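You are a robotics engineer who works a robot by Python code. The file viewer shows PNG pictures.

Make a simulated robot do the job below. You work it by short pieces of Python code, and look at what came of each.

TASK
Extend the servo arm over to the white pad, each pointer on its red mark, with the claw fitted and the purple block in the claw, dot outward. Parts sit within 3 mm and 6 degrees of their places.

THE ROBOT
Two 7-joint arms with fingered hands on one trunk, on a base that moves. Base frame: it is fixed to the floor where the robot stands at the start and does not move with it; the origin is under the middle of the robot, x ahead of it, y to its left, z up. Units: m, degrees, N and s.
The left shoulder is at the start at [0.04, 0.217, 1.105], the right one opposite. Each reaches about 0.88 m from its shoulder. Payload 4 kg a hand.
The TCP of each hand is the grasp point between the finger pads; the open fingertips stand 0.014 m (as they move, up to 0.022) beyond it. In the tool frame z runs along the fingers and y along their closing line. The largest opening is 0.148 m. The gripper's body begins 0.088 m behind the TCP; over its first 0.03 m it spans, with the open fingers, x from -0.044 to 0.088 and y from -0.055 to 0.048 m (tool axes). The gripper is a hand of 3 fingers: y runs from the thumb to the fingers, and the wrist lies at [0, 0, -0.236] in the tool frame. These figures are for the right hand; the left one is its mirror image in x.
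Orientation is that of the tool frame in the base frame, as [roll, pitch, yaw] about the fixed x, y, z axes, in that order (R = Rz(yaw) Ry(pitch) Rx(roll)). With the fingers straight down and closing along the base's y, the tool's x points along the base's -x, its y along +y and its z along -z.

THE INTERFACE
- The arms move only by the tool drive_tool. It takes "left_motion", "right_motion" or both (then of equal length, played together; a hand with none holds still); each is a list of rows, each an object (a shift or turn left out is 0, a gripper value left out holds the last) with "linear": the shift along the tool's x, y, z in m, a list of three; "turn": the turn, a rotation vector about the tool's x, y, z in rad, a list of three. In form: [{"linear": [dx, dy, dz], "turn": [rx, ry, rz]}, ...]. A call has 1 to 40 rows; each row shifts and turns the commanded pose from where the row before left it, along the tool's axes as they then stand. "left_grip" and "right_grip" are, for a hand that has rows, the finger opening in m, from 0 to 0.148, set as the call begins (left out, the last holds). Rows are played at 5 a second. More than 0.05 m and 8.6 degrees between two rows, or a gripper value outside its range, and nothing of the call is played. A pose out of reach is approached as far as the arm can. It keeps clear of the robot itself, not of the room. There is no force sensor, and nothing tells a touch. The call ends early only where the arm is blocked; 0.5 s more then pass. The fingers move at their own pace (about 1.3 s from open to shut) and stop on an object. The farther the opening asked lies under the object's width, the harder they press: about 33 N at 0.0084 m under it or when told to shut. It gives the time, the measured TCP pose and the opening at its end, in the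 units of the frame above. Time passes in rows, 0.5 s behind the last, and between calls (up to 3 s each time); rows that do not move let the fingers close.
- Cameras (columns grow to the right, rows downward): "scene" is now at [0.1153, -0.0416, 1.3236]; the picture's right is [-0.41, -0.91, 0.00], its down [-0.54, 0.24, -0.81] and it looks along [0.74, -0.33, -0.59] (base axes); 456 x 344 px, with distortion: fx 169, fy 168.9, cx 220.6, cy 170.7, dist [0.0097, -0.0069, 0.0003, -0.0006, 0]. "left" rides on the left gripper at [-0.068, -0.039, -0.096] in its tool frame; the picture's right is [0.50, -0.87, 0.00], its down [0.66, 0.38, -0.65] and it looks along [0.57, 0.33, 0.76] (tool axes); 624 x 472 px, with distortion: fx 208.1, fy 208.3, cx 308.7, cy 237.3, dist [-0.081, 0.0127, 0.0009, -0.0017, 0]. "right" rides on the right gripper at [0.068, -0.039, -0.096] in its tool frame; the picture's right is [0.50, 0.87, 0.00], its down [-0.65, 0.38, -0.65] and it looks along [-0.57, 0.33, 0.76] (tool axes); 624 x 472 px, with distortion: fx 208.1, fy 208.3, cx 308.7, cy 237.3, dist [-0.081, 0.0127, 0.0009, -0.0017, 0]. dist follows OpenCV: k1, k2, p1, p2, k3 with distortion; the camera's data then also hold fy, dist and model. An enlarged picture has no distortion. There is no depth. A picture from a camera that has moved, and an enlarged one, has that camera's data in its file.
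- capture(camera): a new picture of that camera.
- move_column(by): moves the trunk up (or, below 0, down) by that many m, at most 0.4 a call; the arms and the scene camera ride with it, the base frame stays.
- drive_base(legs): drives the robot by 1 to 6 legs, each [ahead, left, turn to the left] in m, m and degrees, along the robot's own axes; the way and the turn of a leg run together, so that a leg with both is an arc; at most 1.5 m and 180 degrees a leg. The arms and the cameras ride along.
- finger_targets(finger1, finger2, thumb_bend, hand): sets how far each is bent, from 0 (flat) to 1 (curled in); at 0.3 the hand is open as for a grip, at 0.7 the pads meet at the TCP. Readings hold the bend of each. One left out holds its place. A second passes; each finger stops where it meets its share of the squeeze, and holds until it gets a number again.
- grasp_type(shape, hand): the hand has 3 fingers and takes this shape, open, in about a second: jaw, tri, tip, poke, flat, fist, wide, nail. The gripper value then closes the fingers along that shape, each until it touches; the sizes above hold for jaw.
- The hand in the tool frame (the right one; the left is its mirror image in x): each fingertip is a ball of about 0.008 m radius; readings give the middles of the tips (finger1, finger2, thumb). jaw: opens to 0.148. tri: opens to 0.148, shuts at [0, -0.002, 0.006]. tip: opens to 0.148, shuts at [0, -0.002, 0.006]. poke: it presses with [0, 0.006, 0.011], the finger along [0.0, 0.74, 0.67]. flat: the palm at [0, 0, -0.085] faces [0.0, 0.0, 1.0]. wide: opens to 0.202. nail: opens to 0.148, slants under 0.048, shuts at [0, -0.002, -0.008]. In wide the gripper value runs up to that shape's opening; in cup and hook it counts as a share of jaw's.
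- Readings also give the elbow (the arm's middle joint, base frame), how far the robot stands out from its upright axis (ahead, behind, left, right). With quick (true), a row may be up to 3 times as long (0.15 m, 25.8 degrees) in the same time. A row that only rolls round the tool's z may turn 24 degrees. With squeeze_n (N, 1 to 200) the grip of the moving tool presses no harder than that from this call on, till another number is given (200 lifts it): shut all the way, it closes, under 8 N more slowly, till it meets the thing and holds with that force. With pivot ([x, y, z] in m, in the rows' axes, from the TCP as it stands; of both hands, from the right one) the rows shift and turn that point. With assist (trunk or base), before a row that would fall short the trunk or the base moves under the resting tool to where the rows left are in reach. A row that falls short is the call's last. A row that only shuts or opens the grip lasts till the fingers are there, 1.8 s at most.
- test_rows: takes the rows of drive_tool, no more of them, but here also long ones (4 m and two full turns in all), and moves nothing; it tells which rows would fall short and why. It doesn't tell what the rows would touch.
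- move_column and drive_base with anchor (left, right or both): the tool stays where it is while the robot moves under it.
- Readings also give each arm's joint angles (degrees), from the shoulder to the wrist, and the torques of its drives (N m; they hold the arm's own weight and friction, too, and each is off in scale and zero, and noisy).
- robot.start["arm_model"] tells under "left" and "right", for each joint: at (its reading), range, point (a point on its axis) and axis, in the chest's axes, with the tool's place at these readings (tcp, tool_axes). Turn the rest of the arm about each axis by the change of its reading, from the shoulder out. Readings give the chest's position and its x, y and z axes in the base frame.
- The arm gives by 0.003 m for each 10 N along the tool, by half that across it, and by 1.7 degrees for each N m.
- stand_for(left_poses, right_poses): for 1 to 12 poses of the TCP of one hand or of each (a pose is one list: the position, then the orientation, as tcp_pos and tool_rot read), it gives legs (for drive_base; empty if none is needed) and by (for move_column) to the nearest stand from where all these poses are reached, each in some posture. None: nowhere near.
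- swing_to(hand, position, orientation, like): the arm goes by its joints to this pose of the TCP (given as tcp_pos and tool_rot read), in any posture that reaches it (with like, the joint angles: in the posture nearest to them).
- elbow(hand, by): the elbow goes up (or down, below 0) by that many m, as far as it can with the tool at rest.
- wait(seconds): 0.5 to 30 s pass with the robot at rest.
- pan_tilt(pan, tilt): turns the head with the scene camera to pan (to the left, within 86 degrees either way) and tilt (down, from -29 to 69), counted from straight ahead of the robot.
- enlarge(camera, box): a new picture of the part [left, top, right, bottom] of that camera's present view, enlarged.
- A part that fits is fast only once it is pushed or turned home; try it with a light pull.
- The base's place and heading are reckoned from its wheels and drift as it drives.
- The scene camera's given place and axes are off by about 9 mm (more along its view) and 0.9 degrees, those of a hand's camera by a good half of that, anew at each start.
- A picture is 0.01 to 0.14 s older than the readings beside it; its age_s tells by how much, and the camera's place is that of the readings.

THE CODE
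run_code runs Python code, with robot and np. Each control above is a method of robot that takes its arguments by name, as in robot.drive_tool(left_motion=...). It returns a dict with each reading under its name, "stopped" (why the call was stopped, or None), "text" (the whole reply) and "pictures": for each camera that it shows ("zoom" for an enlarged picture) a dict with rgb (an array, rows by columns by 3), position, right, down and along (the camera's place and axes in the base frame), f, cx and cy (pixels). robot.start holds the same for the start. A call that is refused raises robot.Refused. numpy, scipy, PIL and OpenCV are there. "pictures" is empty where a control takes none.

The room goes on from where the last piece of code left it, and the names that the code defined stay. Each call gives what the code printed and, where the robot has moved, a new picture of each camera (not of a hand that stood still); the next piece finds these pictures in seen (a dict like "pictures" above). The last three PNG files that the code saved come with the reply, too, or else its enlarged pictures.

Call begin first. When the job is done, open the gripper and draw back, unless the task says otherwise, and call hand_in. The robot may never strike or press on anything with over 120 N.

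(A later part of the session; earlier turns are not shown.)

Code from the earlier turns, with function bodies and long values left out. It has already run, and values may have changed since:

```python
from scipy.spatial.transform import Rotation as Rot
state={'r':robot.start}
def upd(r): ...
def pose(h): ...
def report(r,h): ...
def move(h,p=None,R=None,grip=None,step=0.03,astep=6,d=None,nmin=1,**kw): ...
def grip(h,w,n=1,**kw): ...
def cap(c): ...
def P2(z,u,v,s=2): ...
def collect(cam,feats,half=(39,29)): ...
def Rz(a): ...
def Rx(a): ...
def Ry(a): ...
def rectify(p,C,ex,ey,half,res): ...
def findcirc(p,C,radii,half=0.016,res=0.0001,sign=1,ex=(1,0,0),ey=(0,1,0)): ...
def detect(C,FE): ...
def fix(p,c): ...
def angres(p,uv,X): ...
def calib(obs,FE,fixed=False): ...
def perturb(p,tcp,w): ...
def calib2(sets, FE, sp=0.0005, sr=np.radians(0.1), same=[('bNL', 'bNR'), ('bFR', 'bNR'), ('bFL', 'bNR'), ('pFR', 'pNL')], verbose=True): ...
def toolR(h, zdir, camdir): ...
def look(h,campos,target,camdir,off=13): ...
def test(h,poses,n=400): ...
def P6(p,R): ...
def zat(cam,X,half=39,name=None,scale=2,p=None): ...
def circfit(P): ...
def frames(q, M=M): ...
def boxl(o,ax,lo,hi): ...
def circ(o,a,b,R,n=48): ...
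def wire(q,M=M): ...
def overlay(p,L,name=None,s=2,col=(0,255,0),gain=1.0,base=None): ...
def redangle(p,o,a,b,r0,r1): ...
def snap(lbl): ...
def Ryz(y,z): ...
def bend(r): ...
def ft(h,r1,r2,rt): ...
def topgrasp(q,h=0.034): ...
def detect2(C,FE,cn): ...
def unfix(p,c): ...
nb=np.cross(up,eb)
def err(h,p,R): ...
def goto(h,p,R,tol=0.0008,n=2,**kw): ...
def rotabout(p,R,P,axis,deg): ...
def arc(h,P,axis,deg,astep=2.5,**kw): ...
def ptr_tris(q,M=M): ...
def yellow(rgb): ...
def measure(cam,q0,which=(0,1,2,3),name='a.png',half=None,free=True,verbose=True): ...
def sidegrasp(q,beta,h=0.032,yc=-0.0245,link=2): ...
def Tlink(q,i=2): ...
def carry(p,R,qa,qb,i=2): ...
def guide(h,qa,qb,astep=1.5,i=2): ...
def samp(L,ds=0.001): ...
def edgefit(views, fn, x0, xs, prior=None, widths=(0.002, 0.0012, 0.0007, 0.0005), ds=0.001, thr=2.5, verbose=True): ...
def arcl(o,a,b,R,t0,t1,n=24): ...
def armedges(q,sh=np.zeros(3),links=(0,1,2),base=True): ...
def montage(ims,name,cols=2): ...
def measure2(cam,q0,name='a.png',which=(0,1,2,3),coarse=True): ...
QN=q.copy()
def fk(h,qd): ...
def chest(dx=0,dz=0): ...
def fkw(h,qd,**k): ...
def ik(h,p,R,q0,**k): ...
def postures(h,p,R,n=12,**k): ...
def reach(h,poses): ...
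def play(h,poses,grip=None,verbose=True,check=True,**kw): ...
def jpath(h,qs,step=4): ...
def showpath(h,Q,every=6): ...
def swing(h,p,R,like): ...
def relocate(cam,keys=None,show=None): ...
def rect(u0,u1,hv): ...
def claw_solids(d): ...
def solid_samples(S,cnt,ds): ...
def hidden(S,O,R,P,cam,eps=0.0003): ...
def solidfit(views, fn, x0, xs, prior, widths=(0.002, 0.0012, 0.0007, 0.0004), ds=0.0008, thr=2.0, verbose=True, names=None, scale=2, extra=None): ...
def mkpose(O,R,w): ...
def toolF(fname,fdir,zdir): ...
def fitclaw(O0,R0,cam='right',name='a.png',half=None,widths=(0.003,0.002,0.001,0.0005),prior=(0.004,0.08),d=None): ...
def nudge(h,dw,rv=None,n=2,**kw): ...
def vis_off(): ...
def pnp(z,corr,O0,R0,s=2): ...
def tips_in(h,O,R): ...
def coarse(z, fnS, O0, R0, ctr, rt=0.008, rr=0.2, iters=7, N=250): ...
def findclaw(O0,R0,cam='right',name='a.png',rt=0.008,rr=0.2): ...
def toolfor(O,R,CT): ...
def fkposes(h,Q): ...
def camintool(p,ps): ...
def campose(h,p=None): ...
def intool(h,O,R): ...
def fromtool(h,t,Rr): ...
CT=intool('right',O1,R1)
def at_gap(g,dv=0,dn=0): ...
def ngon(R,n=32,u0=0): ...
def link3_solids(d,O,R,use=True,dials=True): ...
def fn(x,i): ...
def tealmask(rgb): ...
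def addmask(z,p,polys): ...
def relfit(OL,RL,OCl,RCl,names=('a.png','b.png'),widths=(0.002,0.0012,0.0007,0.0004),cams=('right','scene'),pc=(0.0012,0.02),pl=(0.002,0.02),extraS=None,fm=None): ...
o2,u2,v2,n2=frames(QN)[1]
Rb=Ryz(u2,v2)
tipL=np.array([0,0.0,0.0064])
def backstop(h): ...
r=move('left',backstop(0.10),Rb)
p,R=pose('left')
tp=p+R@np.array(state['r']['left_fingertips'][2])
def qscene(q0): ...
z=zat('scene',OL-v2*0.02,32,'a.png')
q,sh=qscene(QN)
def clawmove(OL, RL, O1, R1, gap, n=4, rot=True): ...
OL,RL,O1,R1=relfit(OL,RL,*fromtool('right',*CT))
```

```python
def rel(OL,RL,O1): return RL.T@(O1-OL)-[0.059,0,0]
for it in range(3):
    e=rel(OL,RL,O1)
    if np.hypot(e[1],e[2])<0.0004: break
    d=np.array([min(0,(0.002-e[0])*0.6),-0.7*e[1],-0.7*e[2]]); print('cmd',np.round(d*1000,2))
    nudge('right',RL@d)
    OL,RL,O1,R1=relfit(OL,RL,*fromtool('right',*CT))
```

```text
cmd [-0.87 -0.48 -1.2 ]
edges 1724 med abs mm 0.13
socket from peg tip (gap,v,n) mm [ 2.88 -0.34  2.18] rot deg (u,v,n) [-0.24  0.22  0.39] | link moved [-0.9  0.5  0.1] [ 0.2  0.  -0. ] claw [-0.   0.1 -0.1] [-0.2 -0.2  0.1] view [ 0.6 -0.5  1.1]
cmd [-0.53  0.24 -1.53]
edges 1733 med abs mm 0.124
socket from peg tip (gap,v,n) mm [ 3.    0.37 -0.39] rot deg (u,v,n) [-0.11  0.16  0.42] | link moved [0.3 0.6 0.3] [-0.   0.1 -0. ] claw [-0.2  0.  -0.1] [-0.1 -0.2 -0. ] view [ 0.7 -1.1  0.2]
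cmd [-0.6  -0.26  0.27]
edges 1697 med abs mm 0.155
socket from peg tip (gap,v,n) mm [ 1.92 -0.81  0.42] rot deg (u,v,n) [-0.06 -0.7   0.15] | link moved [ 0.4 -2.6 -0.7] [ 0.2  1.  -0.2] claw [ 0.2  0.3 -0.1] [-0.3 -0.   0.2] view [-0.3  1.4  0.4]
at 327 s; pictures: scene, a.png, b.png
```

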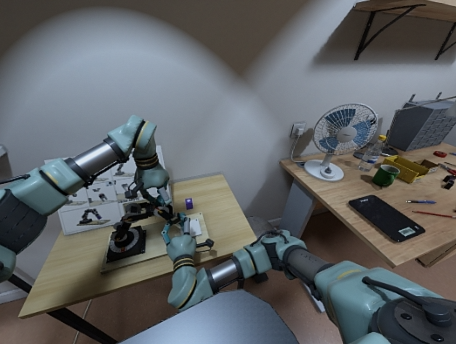

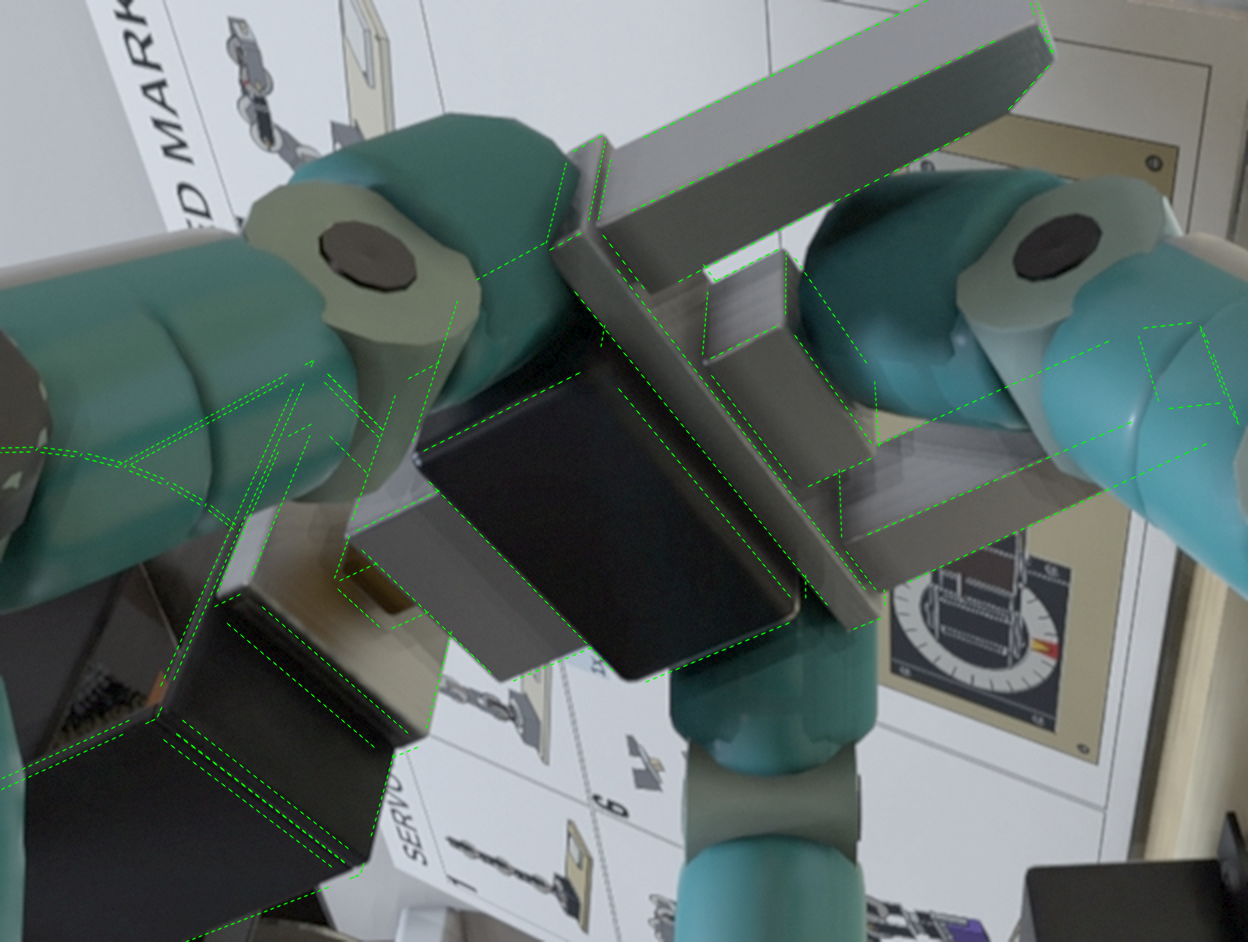

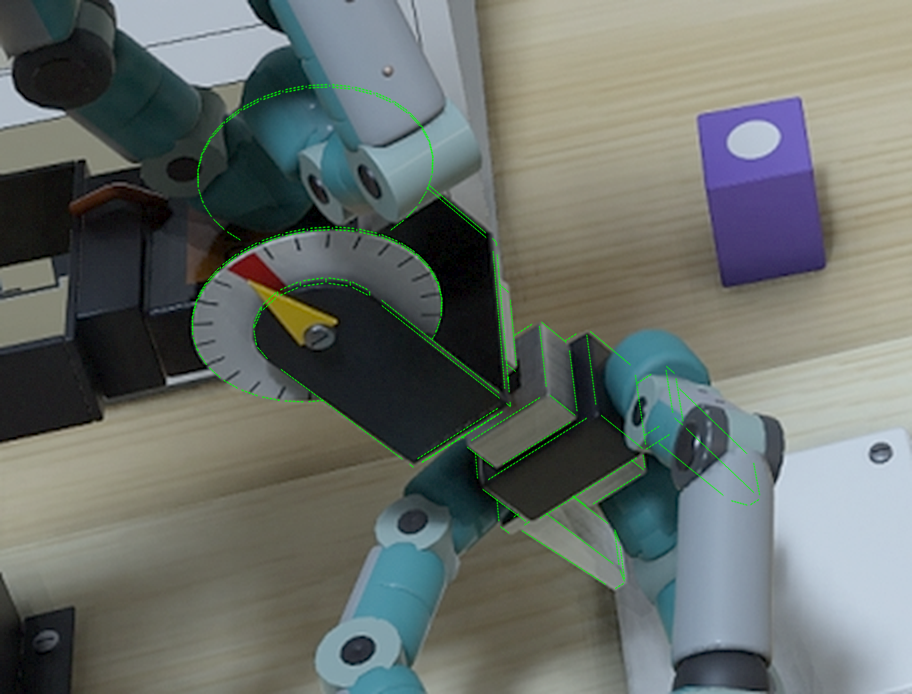

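```python
OL,RL,O1,R1=relfit(OL,RL,O1,R1,widths=(0.0025,0.0015,0.001,0.0006,0.0004),pl=(0.002,0.008))
```

```text
edges 1721 med abs mm 0.127
socket from peg tip (gap,v,n) mm [ 1.9  -0.83 -0.76] rot deg (u,v,n) [-0.29  0.12  0.41] | link moved [ 0.9 -0.2 -0. ] [-0.2 -0.9  0.2] claw [-0.1 -0.1  0. ] [ 0.1 -0.1  0. ] view [-0.6  1.6  0.8]
at 327 s; pictures: a.png, b.png
```

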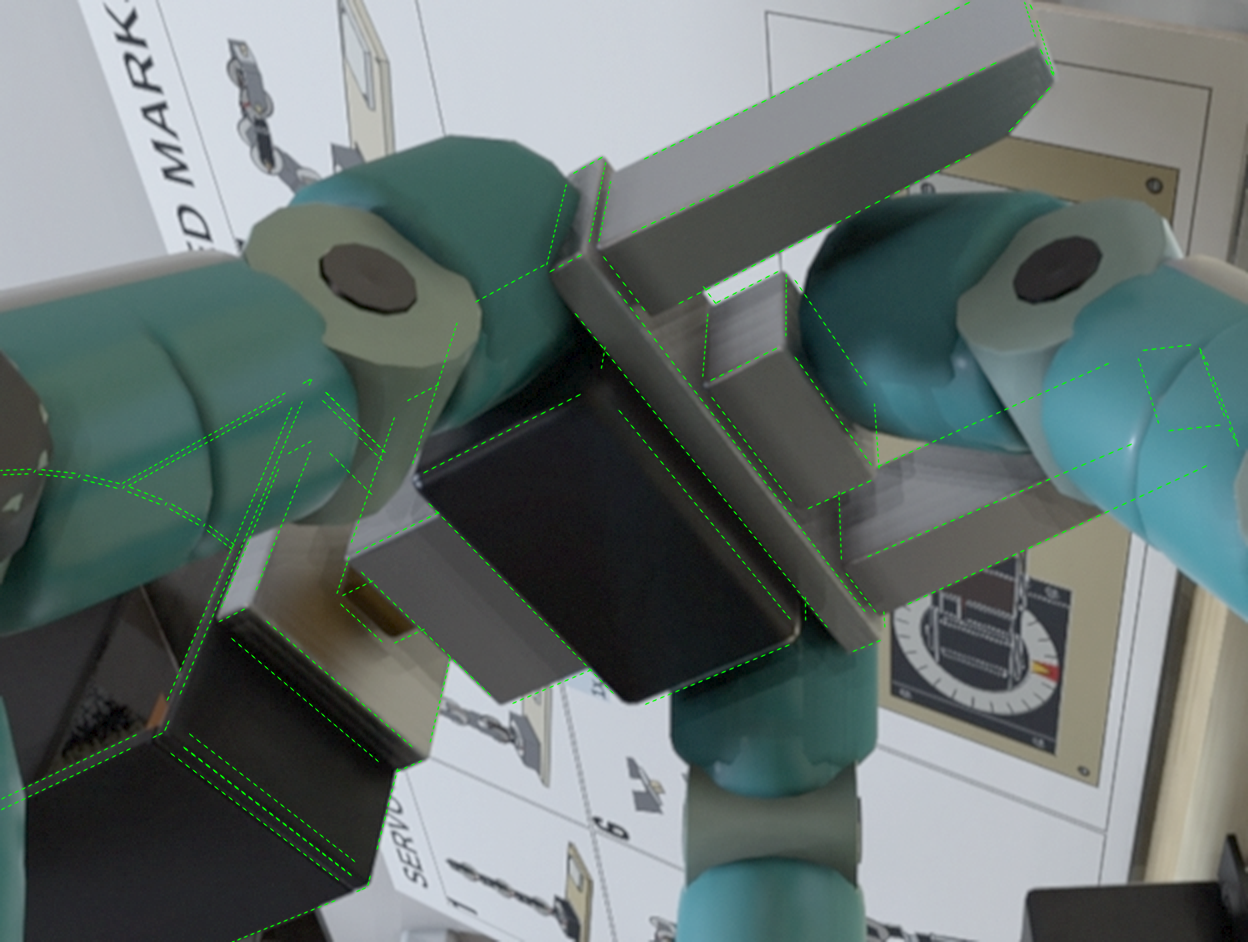

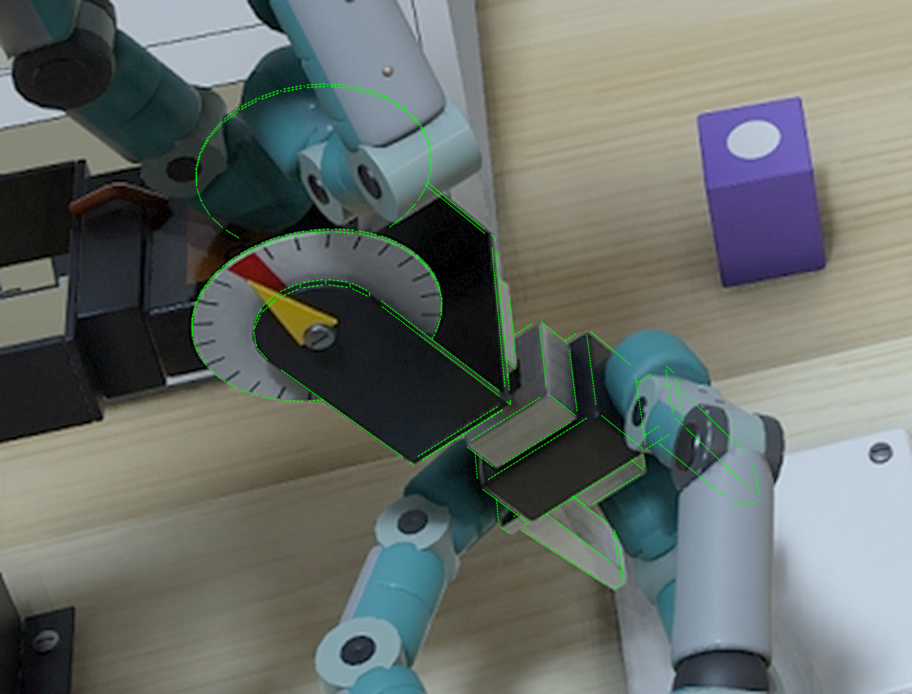

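```python
nudge('right',RL@np.array([-0.005,0.0004,0.00045]),n=6)
def refit(OL,RL,O1=None,R1=None,**k):
    if O1 is None: O1,R1=fromtool('right',*CT)
    a=relfit(OL,RL,O1,R1,names=(None,None),widths=(0.003,0.002,0.0012),**k)
    return relfit(*a,widths=(0.0015,0.001,0.0006,0.0004),**k)
OL,RL,O1,R1=refit(OL,RL,pc=(0.002,0.04))
q,sh=qscene(QN); print(state['r']['right_fingertips'],state['r']['right_joint torques'])
```

```text
edges 1816 med abs mm 0.191
socket from peg tip (gap,v,n) mm [-3.38  0.3   2.06] rot deg (u,v,n) [ 0.4  -0.07  0.33] | link moved [-0.   1.9  0.6] [0.  0.2 0.1] claw [ 2.  -0.1  0. ] [-0.3 -0.3 -0.2] view [-0.5 -0.3  0.6]
edges 1661 med abs mm 0.129
socket from peg tip (gap,v,n) mm [-3.19  0.21  1.76] rot deg (u,v,n) [0.11 0.14 0.34] | link moved [0.4 0.2 0.1] [-0.  -0.3 -0.1] claw [0.1 0.1 0. ] [0.  0.  0.1] view [-0.5 -0.4  0.2]
edges 663 of 848 med abs mm 0.128
scene q [-0.5 38.5 50.9 60.8] shift [-1.1 -2.3  1.2] [0, 1, 2, 3]
[[0.0097, 0.0061, 0.0076], [-0.0223, 0.0128, 0.0064], [0.0003, -0.0238, 0.0083]] [12.99, -1.14, 6.33, 3.47, -1.15, -0.77, -0.02]
at 328 s; pictures: scene, right, a.png, b.png
```

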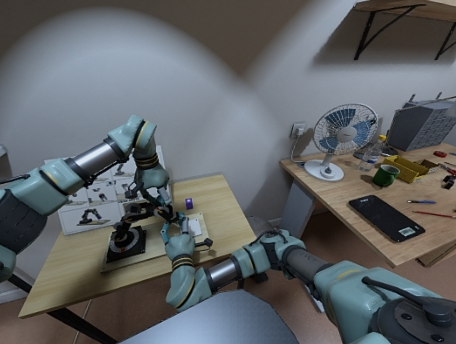

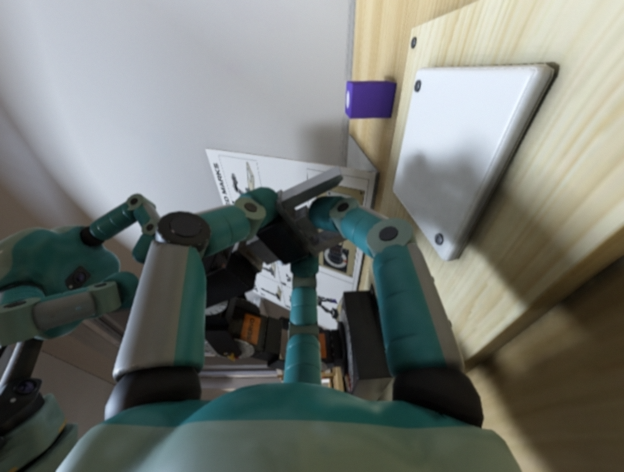

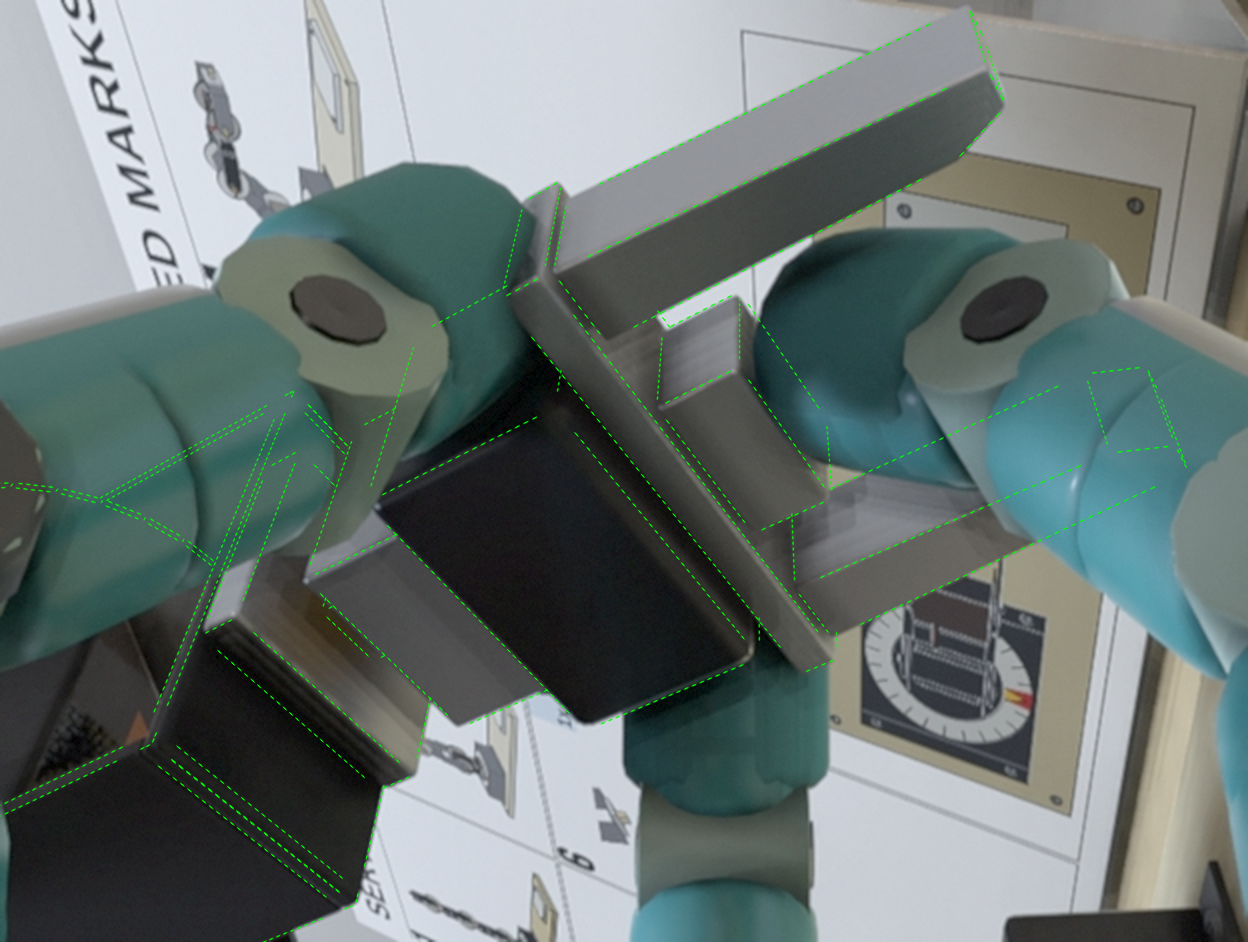

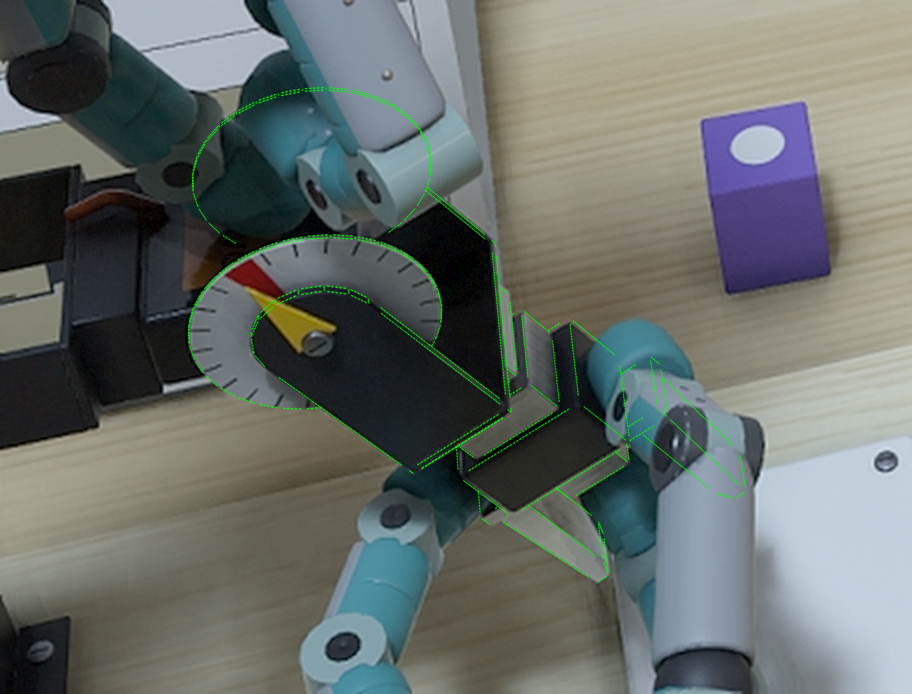

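```python
nudge('right',RL@np.array([-0.006,0.0,0.0012]),n=8)
O1,R1=fromtool('right',*CT)
OL,RL,O1,R1=refit(OL,RL,O1+RL[:,2]*0.001,R1,pc=(0.002,0.04))
q,sh=qscene(QN); print(state['r']['right_fingertips'],state['r']['right_joint torques'],state['r']['left_fingertips'][2],np.round((pose('left')[0]-backstop(0))*1000,1))
print('claw in hand vs before',np.round(CT[1].T@(intool('right',O1,R1)[0]-CT[0])*1000,1))
```

```text
edges 1779 med abs mm 0.187
socket from peg tip (gap,v,n) mm [-9.25  0.94  2.54] rot deg (u,v,n) [ 0.89 -0.48 -0.28] | link moved [-1.5  0.4 -1.5] [ 0.1  0.7 -0.2] claw [-0.3  0.4 -1.2] [-1.  -0.5 -0.6] view [-0.9 -1.   2.5]
edges 1624 med abs mm 0.136
socket from peg tip (gap,v,n) mm [-9.31  1.06  2.88] rot deg (u,v,n) [ 0.95 -0.3  -0.18] | link moved [-0.3 -0.2 -0.1] [-0.1  0.1 -0.1] claw [-0.1 -0.1 -0.1] [-0.   0.2 -0.2] view [-0.4 -0.9  2.2]
edges 685 of 848 med abs mm 0.153
scene q [-0.6 38.4 51.1 62.9] shift [-1.3 -2.5  1.3] [0, 1, 2, 3]
[[0.0112, 0.0067, 0.0068], [-0.0206, 0.014, 0.0061], [-0.0004, -0.0235, 0.006]] [14.47, -1.98, 6.53, 4.11, -1.32, -0.82, -0.16] [-0.0002, -0.0002, 0.006] [0.3 0.3 1.4]
claw in hand vs before [1.  1.1 0.6]
at 330 s; pictures: scene, right, a.png, b.png
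```

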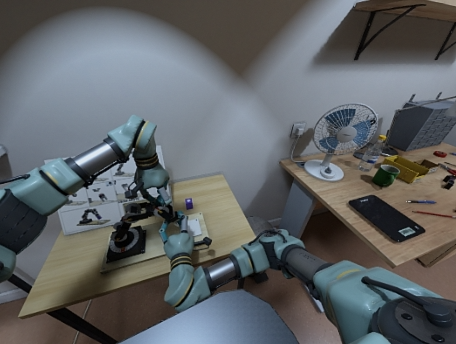

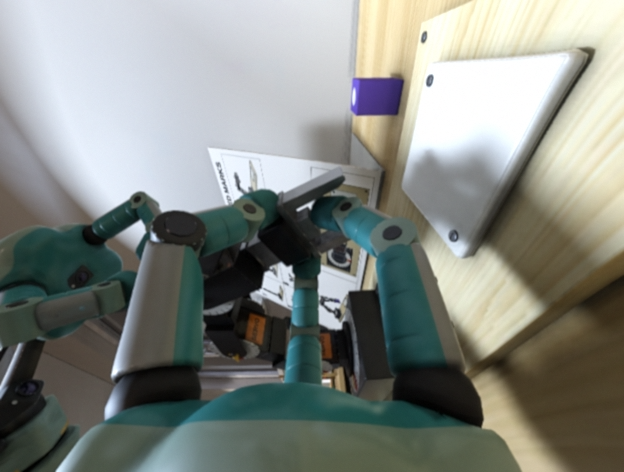

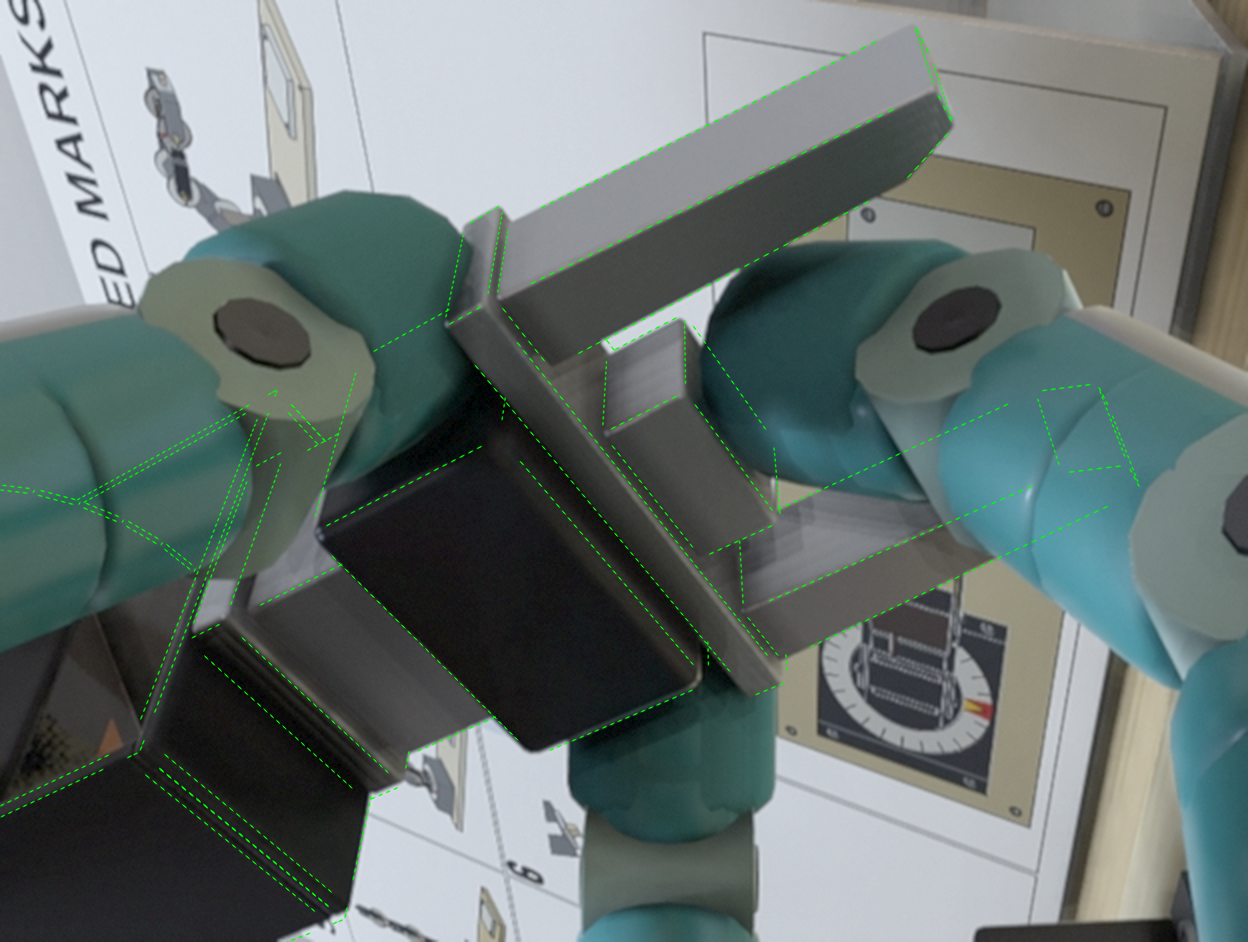

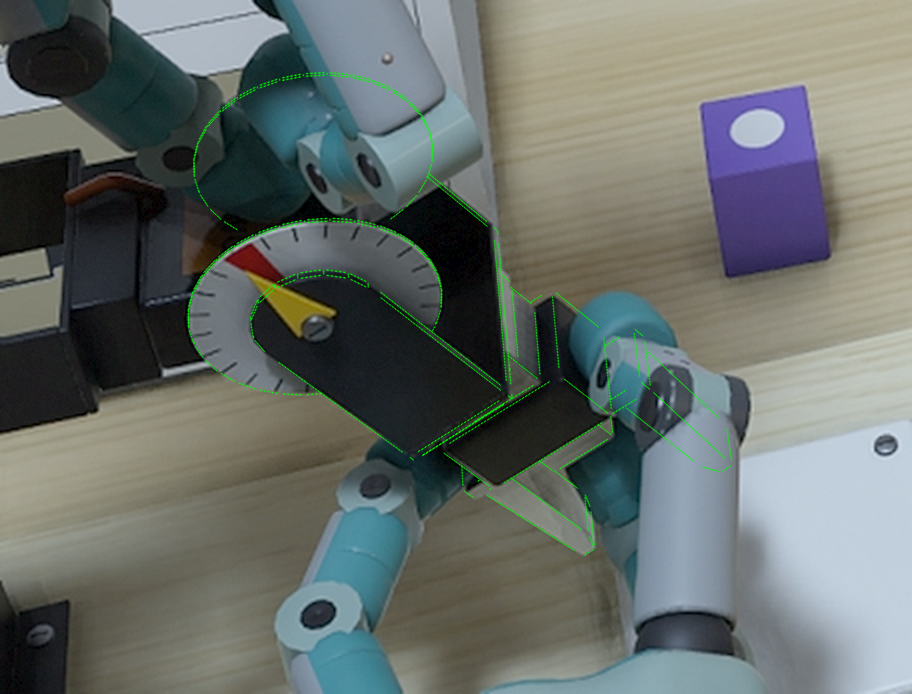

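```python
nudge('right',RL@np.array([-0.0025,0.0,0.0]),n=5)
OL,RL,O1,R1=relfit(OL,RL,O1,R1,names=(None,None),pc=(0.002,0.04))
q,sh=qscene(QN); print(state['r']['right_fingertips'],state['r']['right_joint torques'],state['r']['left_fingertips'][2],np.round((pose('left')[0]-backstop(0))*1000,1))
print('claw in hand vs before',np.round(CT[1].T@(intool('right',O1,R1)[0]-CT[0])*1000,1))
X=OL+RL[:,0]*0.052
z=zat('right',X-RL[:,2]*0.008,39); overlay(z,[],'a.png',gain=1.8)
z=zat('left',X,39); overlay(z,[],'b.png',gain=1.8)
z=zat('scene',X,20); overlay(z,[],'c.png',gain=1.8,s=3)
```

```text
edges 1221 med abs mm 0.168
socket from peg tip (gap,v,n) mm [-10.23   0.58   3.3 ] rot deg (u,v,n) [ 2.73 -3.36  0.14] | link moved [ 1.  -0.4  0.1] [0.4 2.6 0.4] claw [ 1.8 -0.4  0.9] [ 0.3 -1.   0.2] view [-3.5 -0.2  2.5]
edges 689 of 848 med abs mm 0.143
scene q [-0.3 38.4 50.4 61.5] shift [-1.3 -2.6  1.3] [0, 1, 2, 3]
[[0.0128, 0.0047, 0.007], [-0.0215, 0.0123, 0.0067], [0.0004, -0.0265, 0.0077]] [17.28, -3.01, 7.87, 5.06, -2.54, -1.27, -0.03] [-0.0002, -0.0002, 0.006] [-0.8  1.   2.2]
claw in hand vs before [ 0.8 -0.   1.8]
at 332 s; pictures: scene, a.png, b.png, c.png
```

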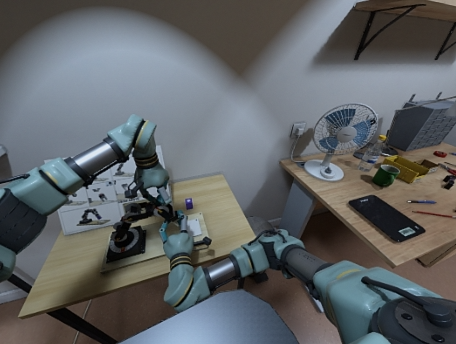

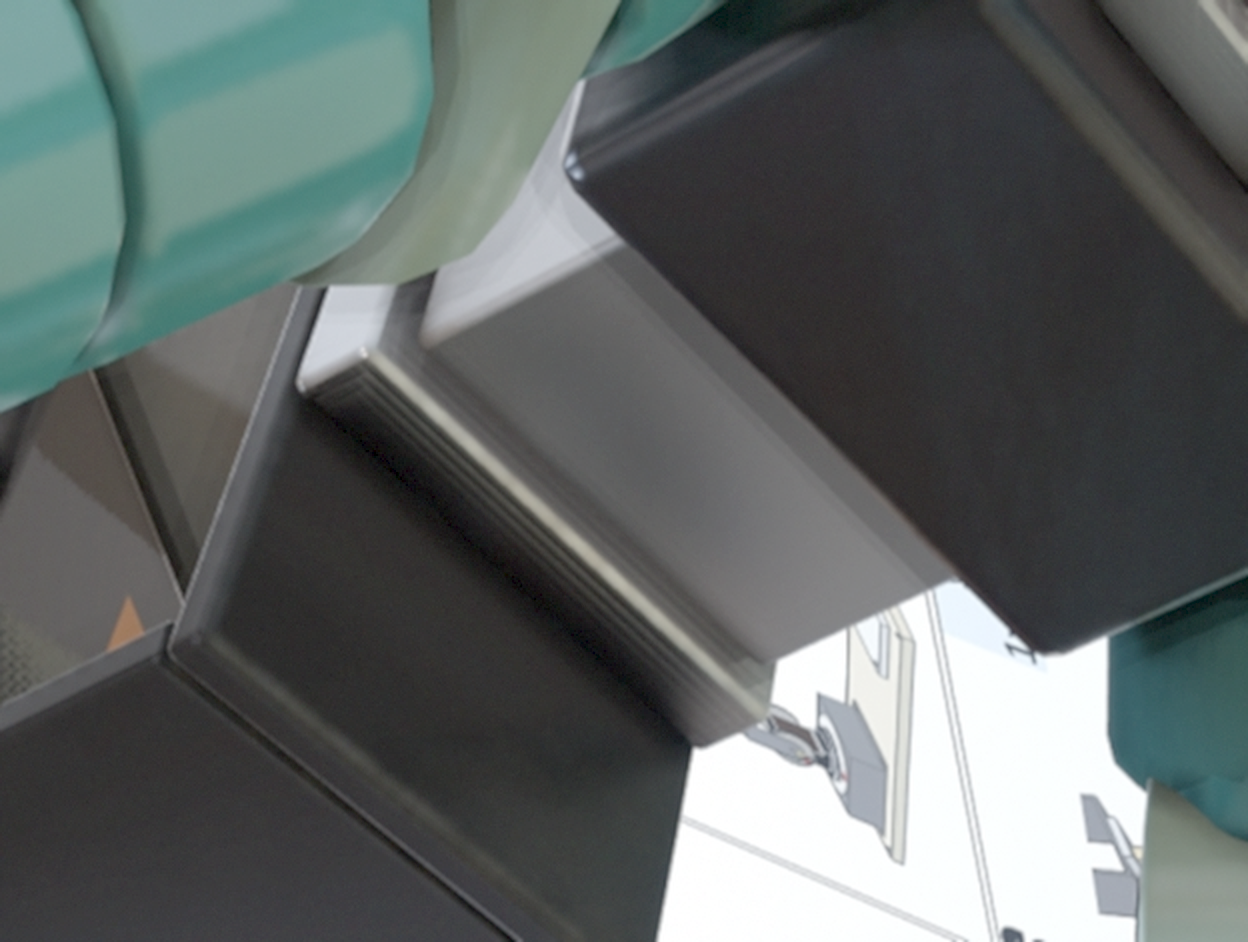

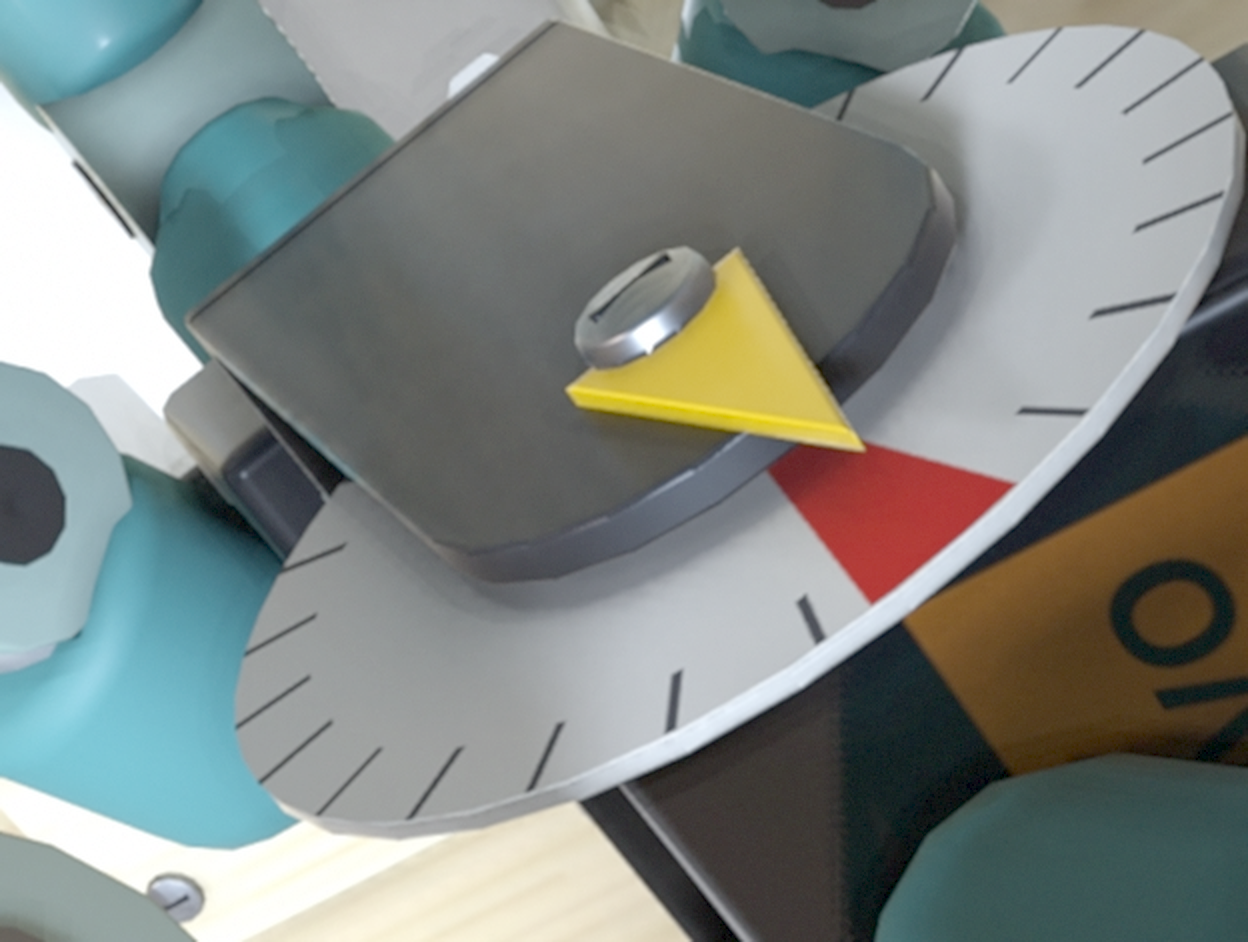

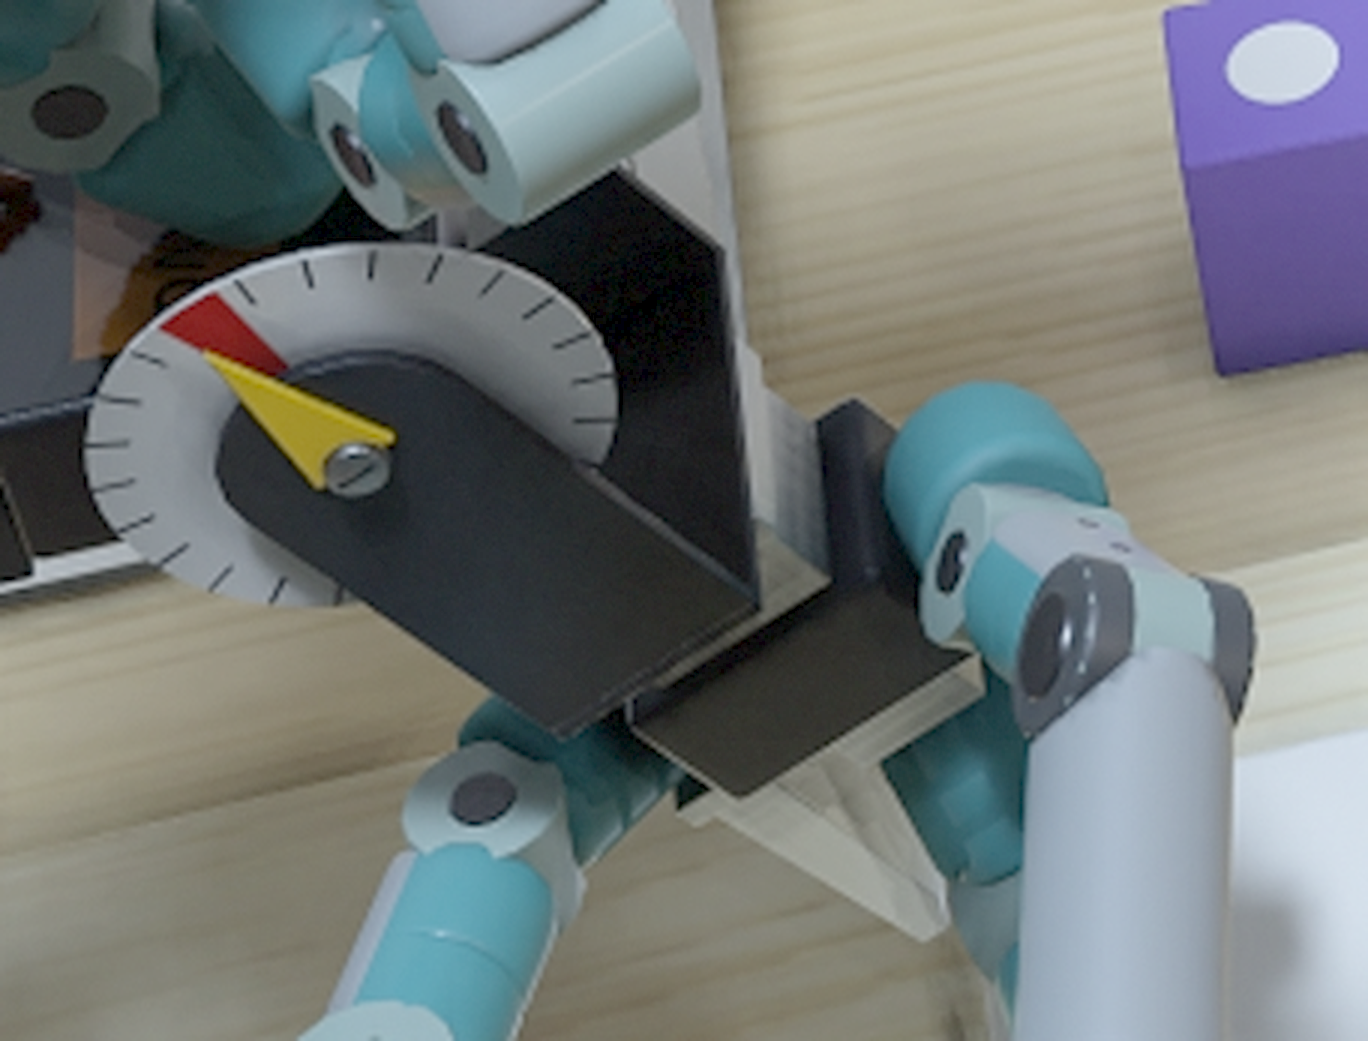

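```python
OL,RL=Tlink([-0.4,39.0,50.8,62.3]); OL=OL+[-0.001,-0.0018,0]
nudge('right',RL@np.array([0.0025,0.0,0.0]),n=4); print(state['r']['right_fingertips'],state['r']['right_joint torques'])
nudge('right',RL@np.array([0.0025,0.0,0.0]),n=4); print(state['r']['right_fingertips'],state['r']['right_joint torques'])
q,sh=qscene(QN)
z=zat('right',X-RL[:,2]*0.008,39); overlay(z,[],'a.png',gain=1.8)
z=zat('scene',X,20); overlay(z,[],'c.png',gain=1.8,s=3)
```

```text
[[0.0128, 0.0047, 0.007], [-0.0215, 0.0123, 0.0067], [0.0004, -0.0265, 0.0077]] [15.72, -1.68, 7.28, 5.2, -2.42, -1.33, 0.03]
[[0.011, 0.0046, 0.0069], [-0.0224, 0.0113, 0.0069], [0.0003, -0.0271, 0.0065]] [12.79, -0.54, 6.33, 3.5, -1.28, -0.98, 0.13]
edges 688 of 848 med abs mm 0.155
scene q [-0.5 38.3 50.4 63. ] shift [-1.3 -2.4  1.4] [0, 1, 2, 3]
at 334 s; pictures: scene, a.png, c.png
```

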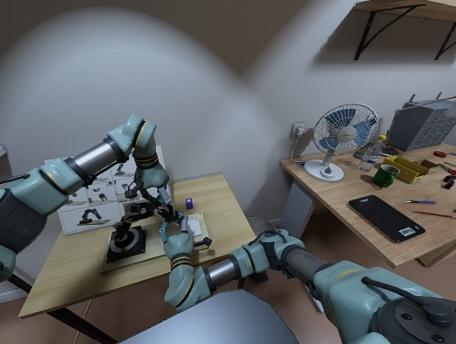

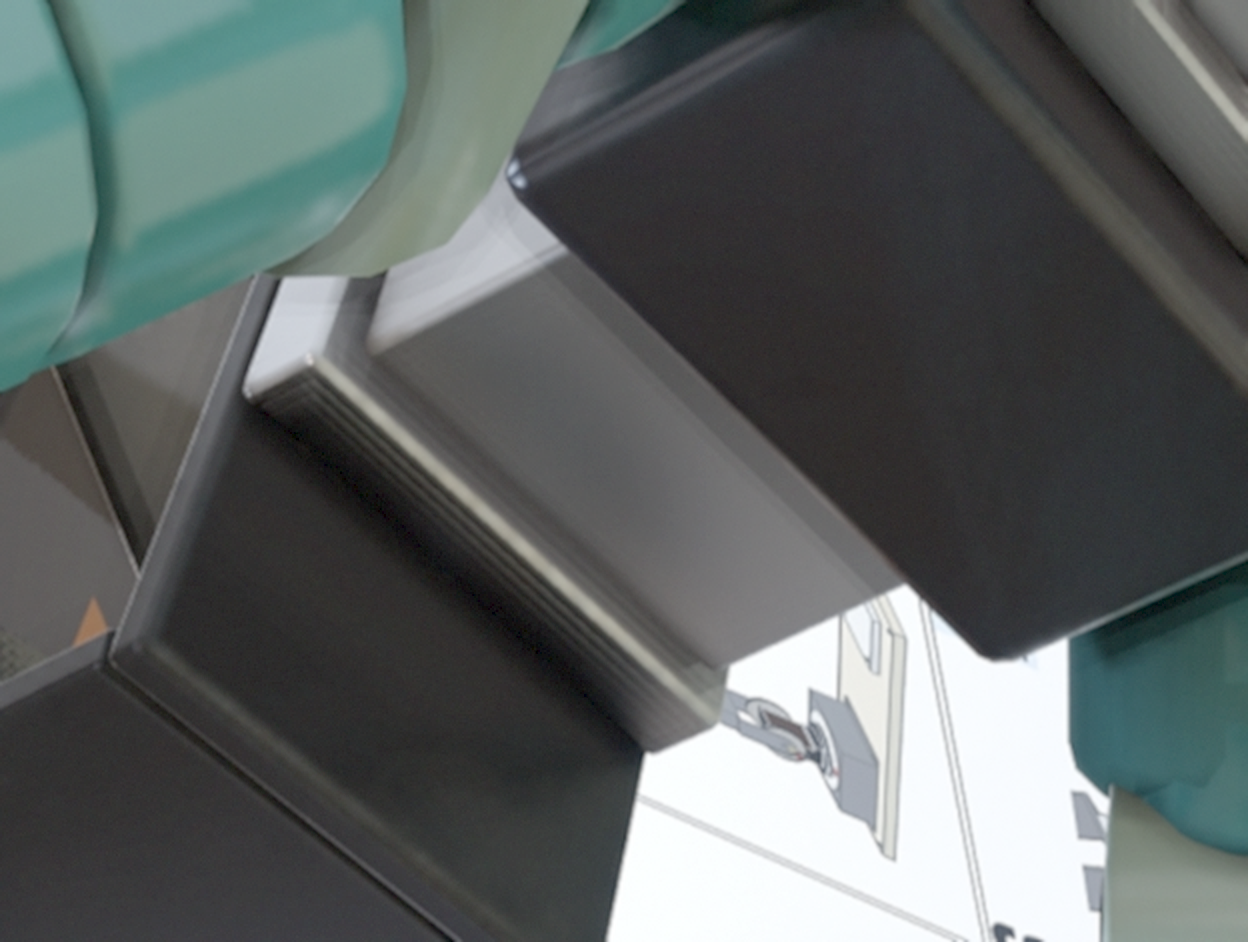

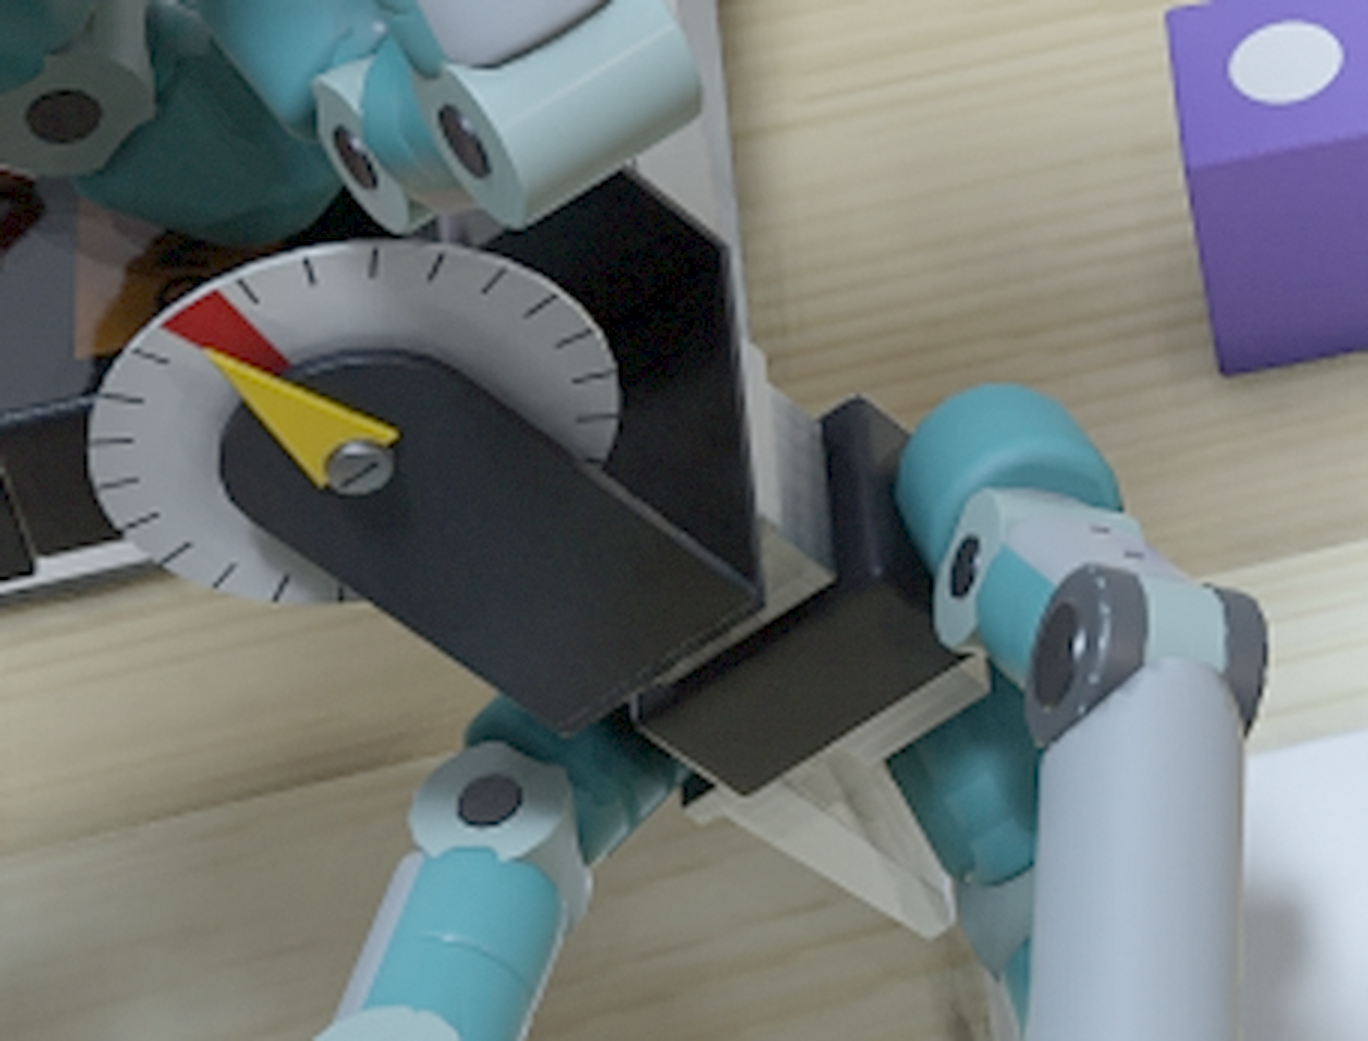

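```python
nudge('right',RL@np.array([0.0025,0.0,0.0]),n=4); print(state['r']['right_fingertips'],state['r']['right_joint torques'])
q,sh=qscene(QN)
z=zat('right',X-RL[:,2]*0.008,39); overlay(z,[],'a.png',gain=1.8)
z=zat('scene',X,20); overlay(z,[],'c.png',gain=1.8,s=3)
```

```text
[[0.0128, 0.0013, 0.0067], [-0.0211, 0.0107, 0.0081], [0.0003, -0.0279, 0.0068]] [13.14, 0.46, 6.59, 2.93, -1.25, -1.42, 0.04]
edges 680 of 848 med abs mm 0.159
scene q [-0.6 38.4 51.8 59.5] shift [-1.3 -2.5  1.4] [0, 1, 2, 3]
at 335 s; pictures: scene, a.png, c.png
```

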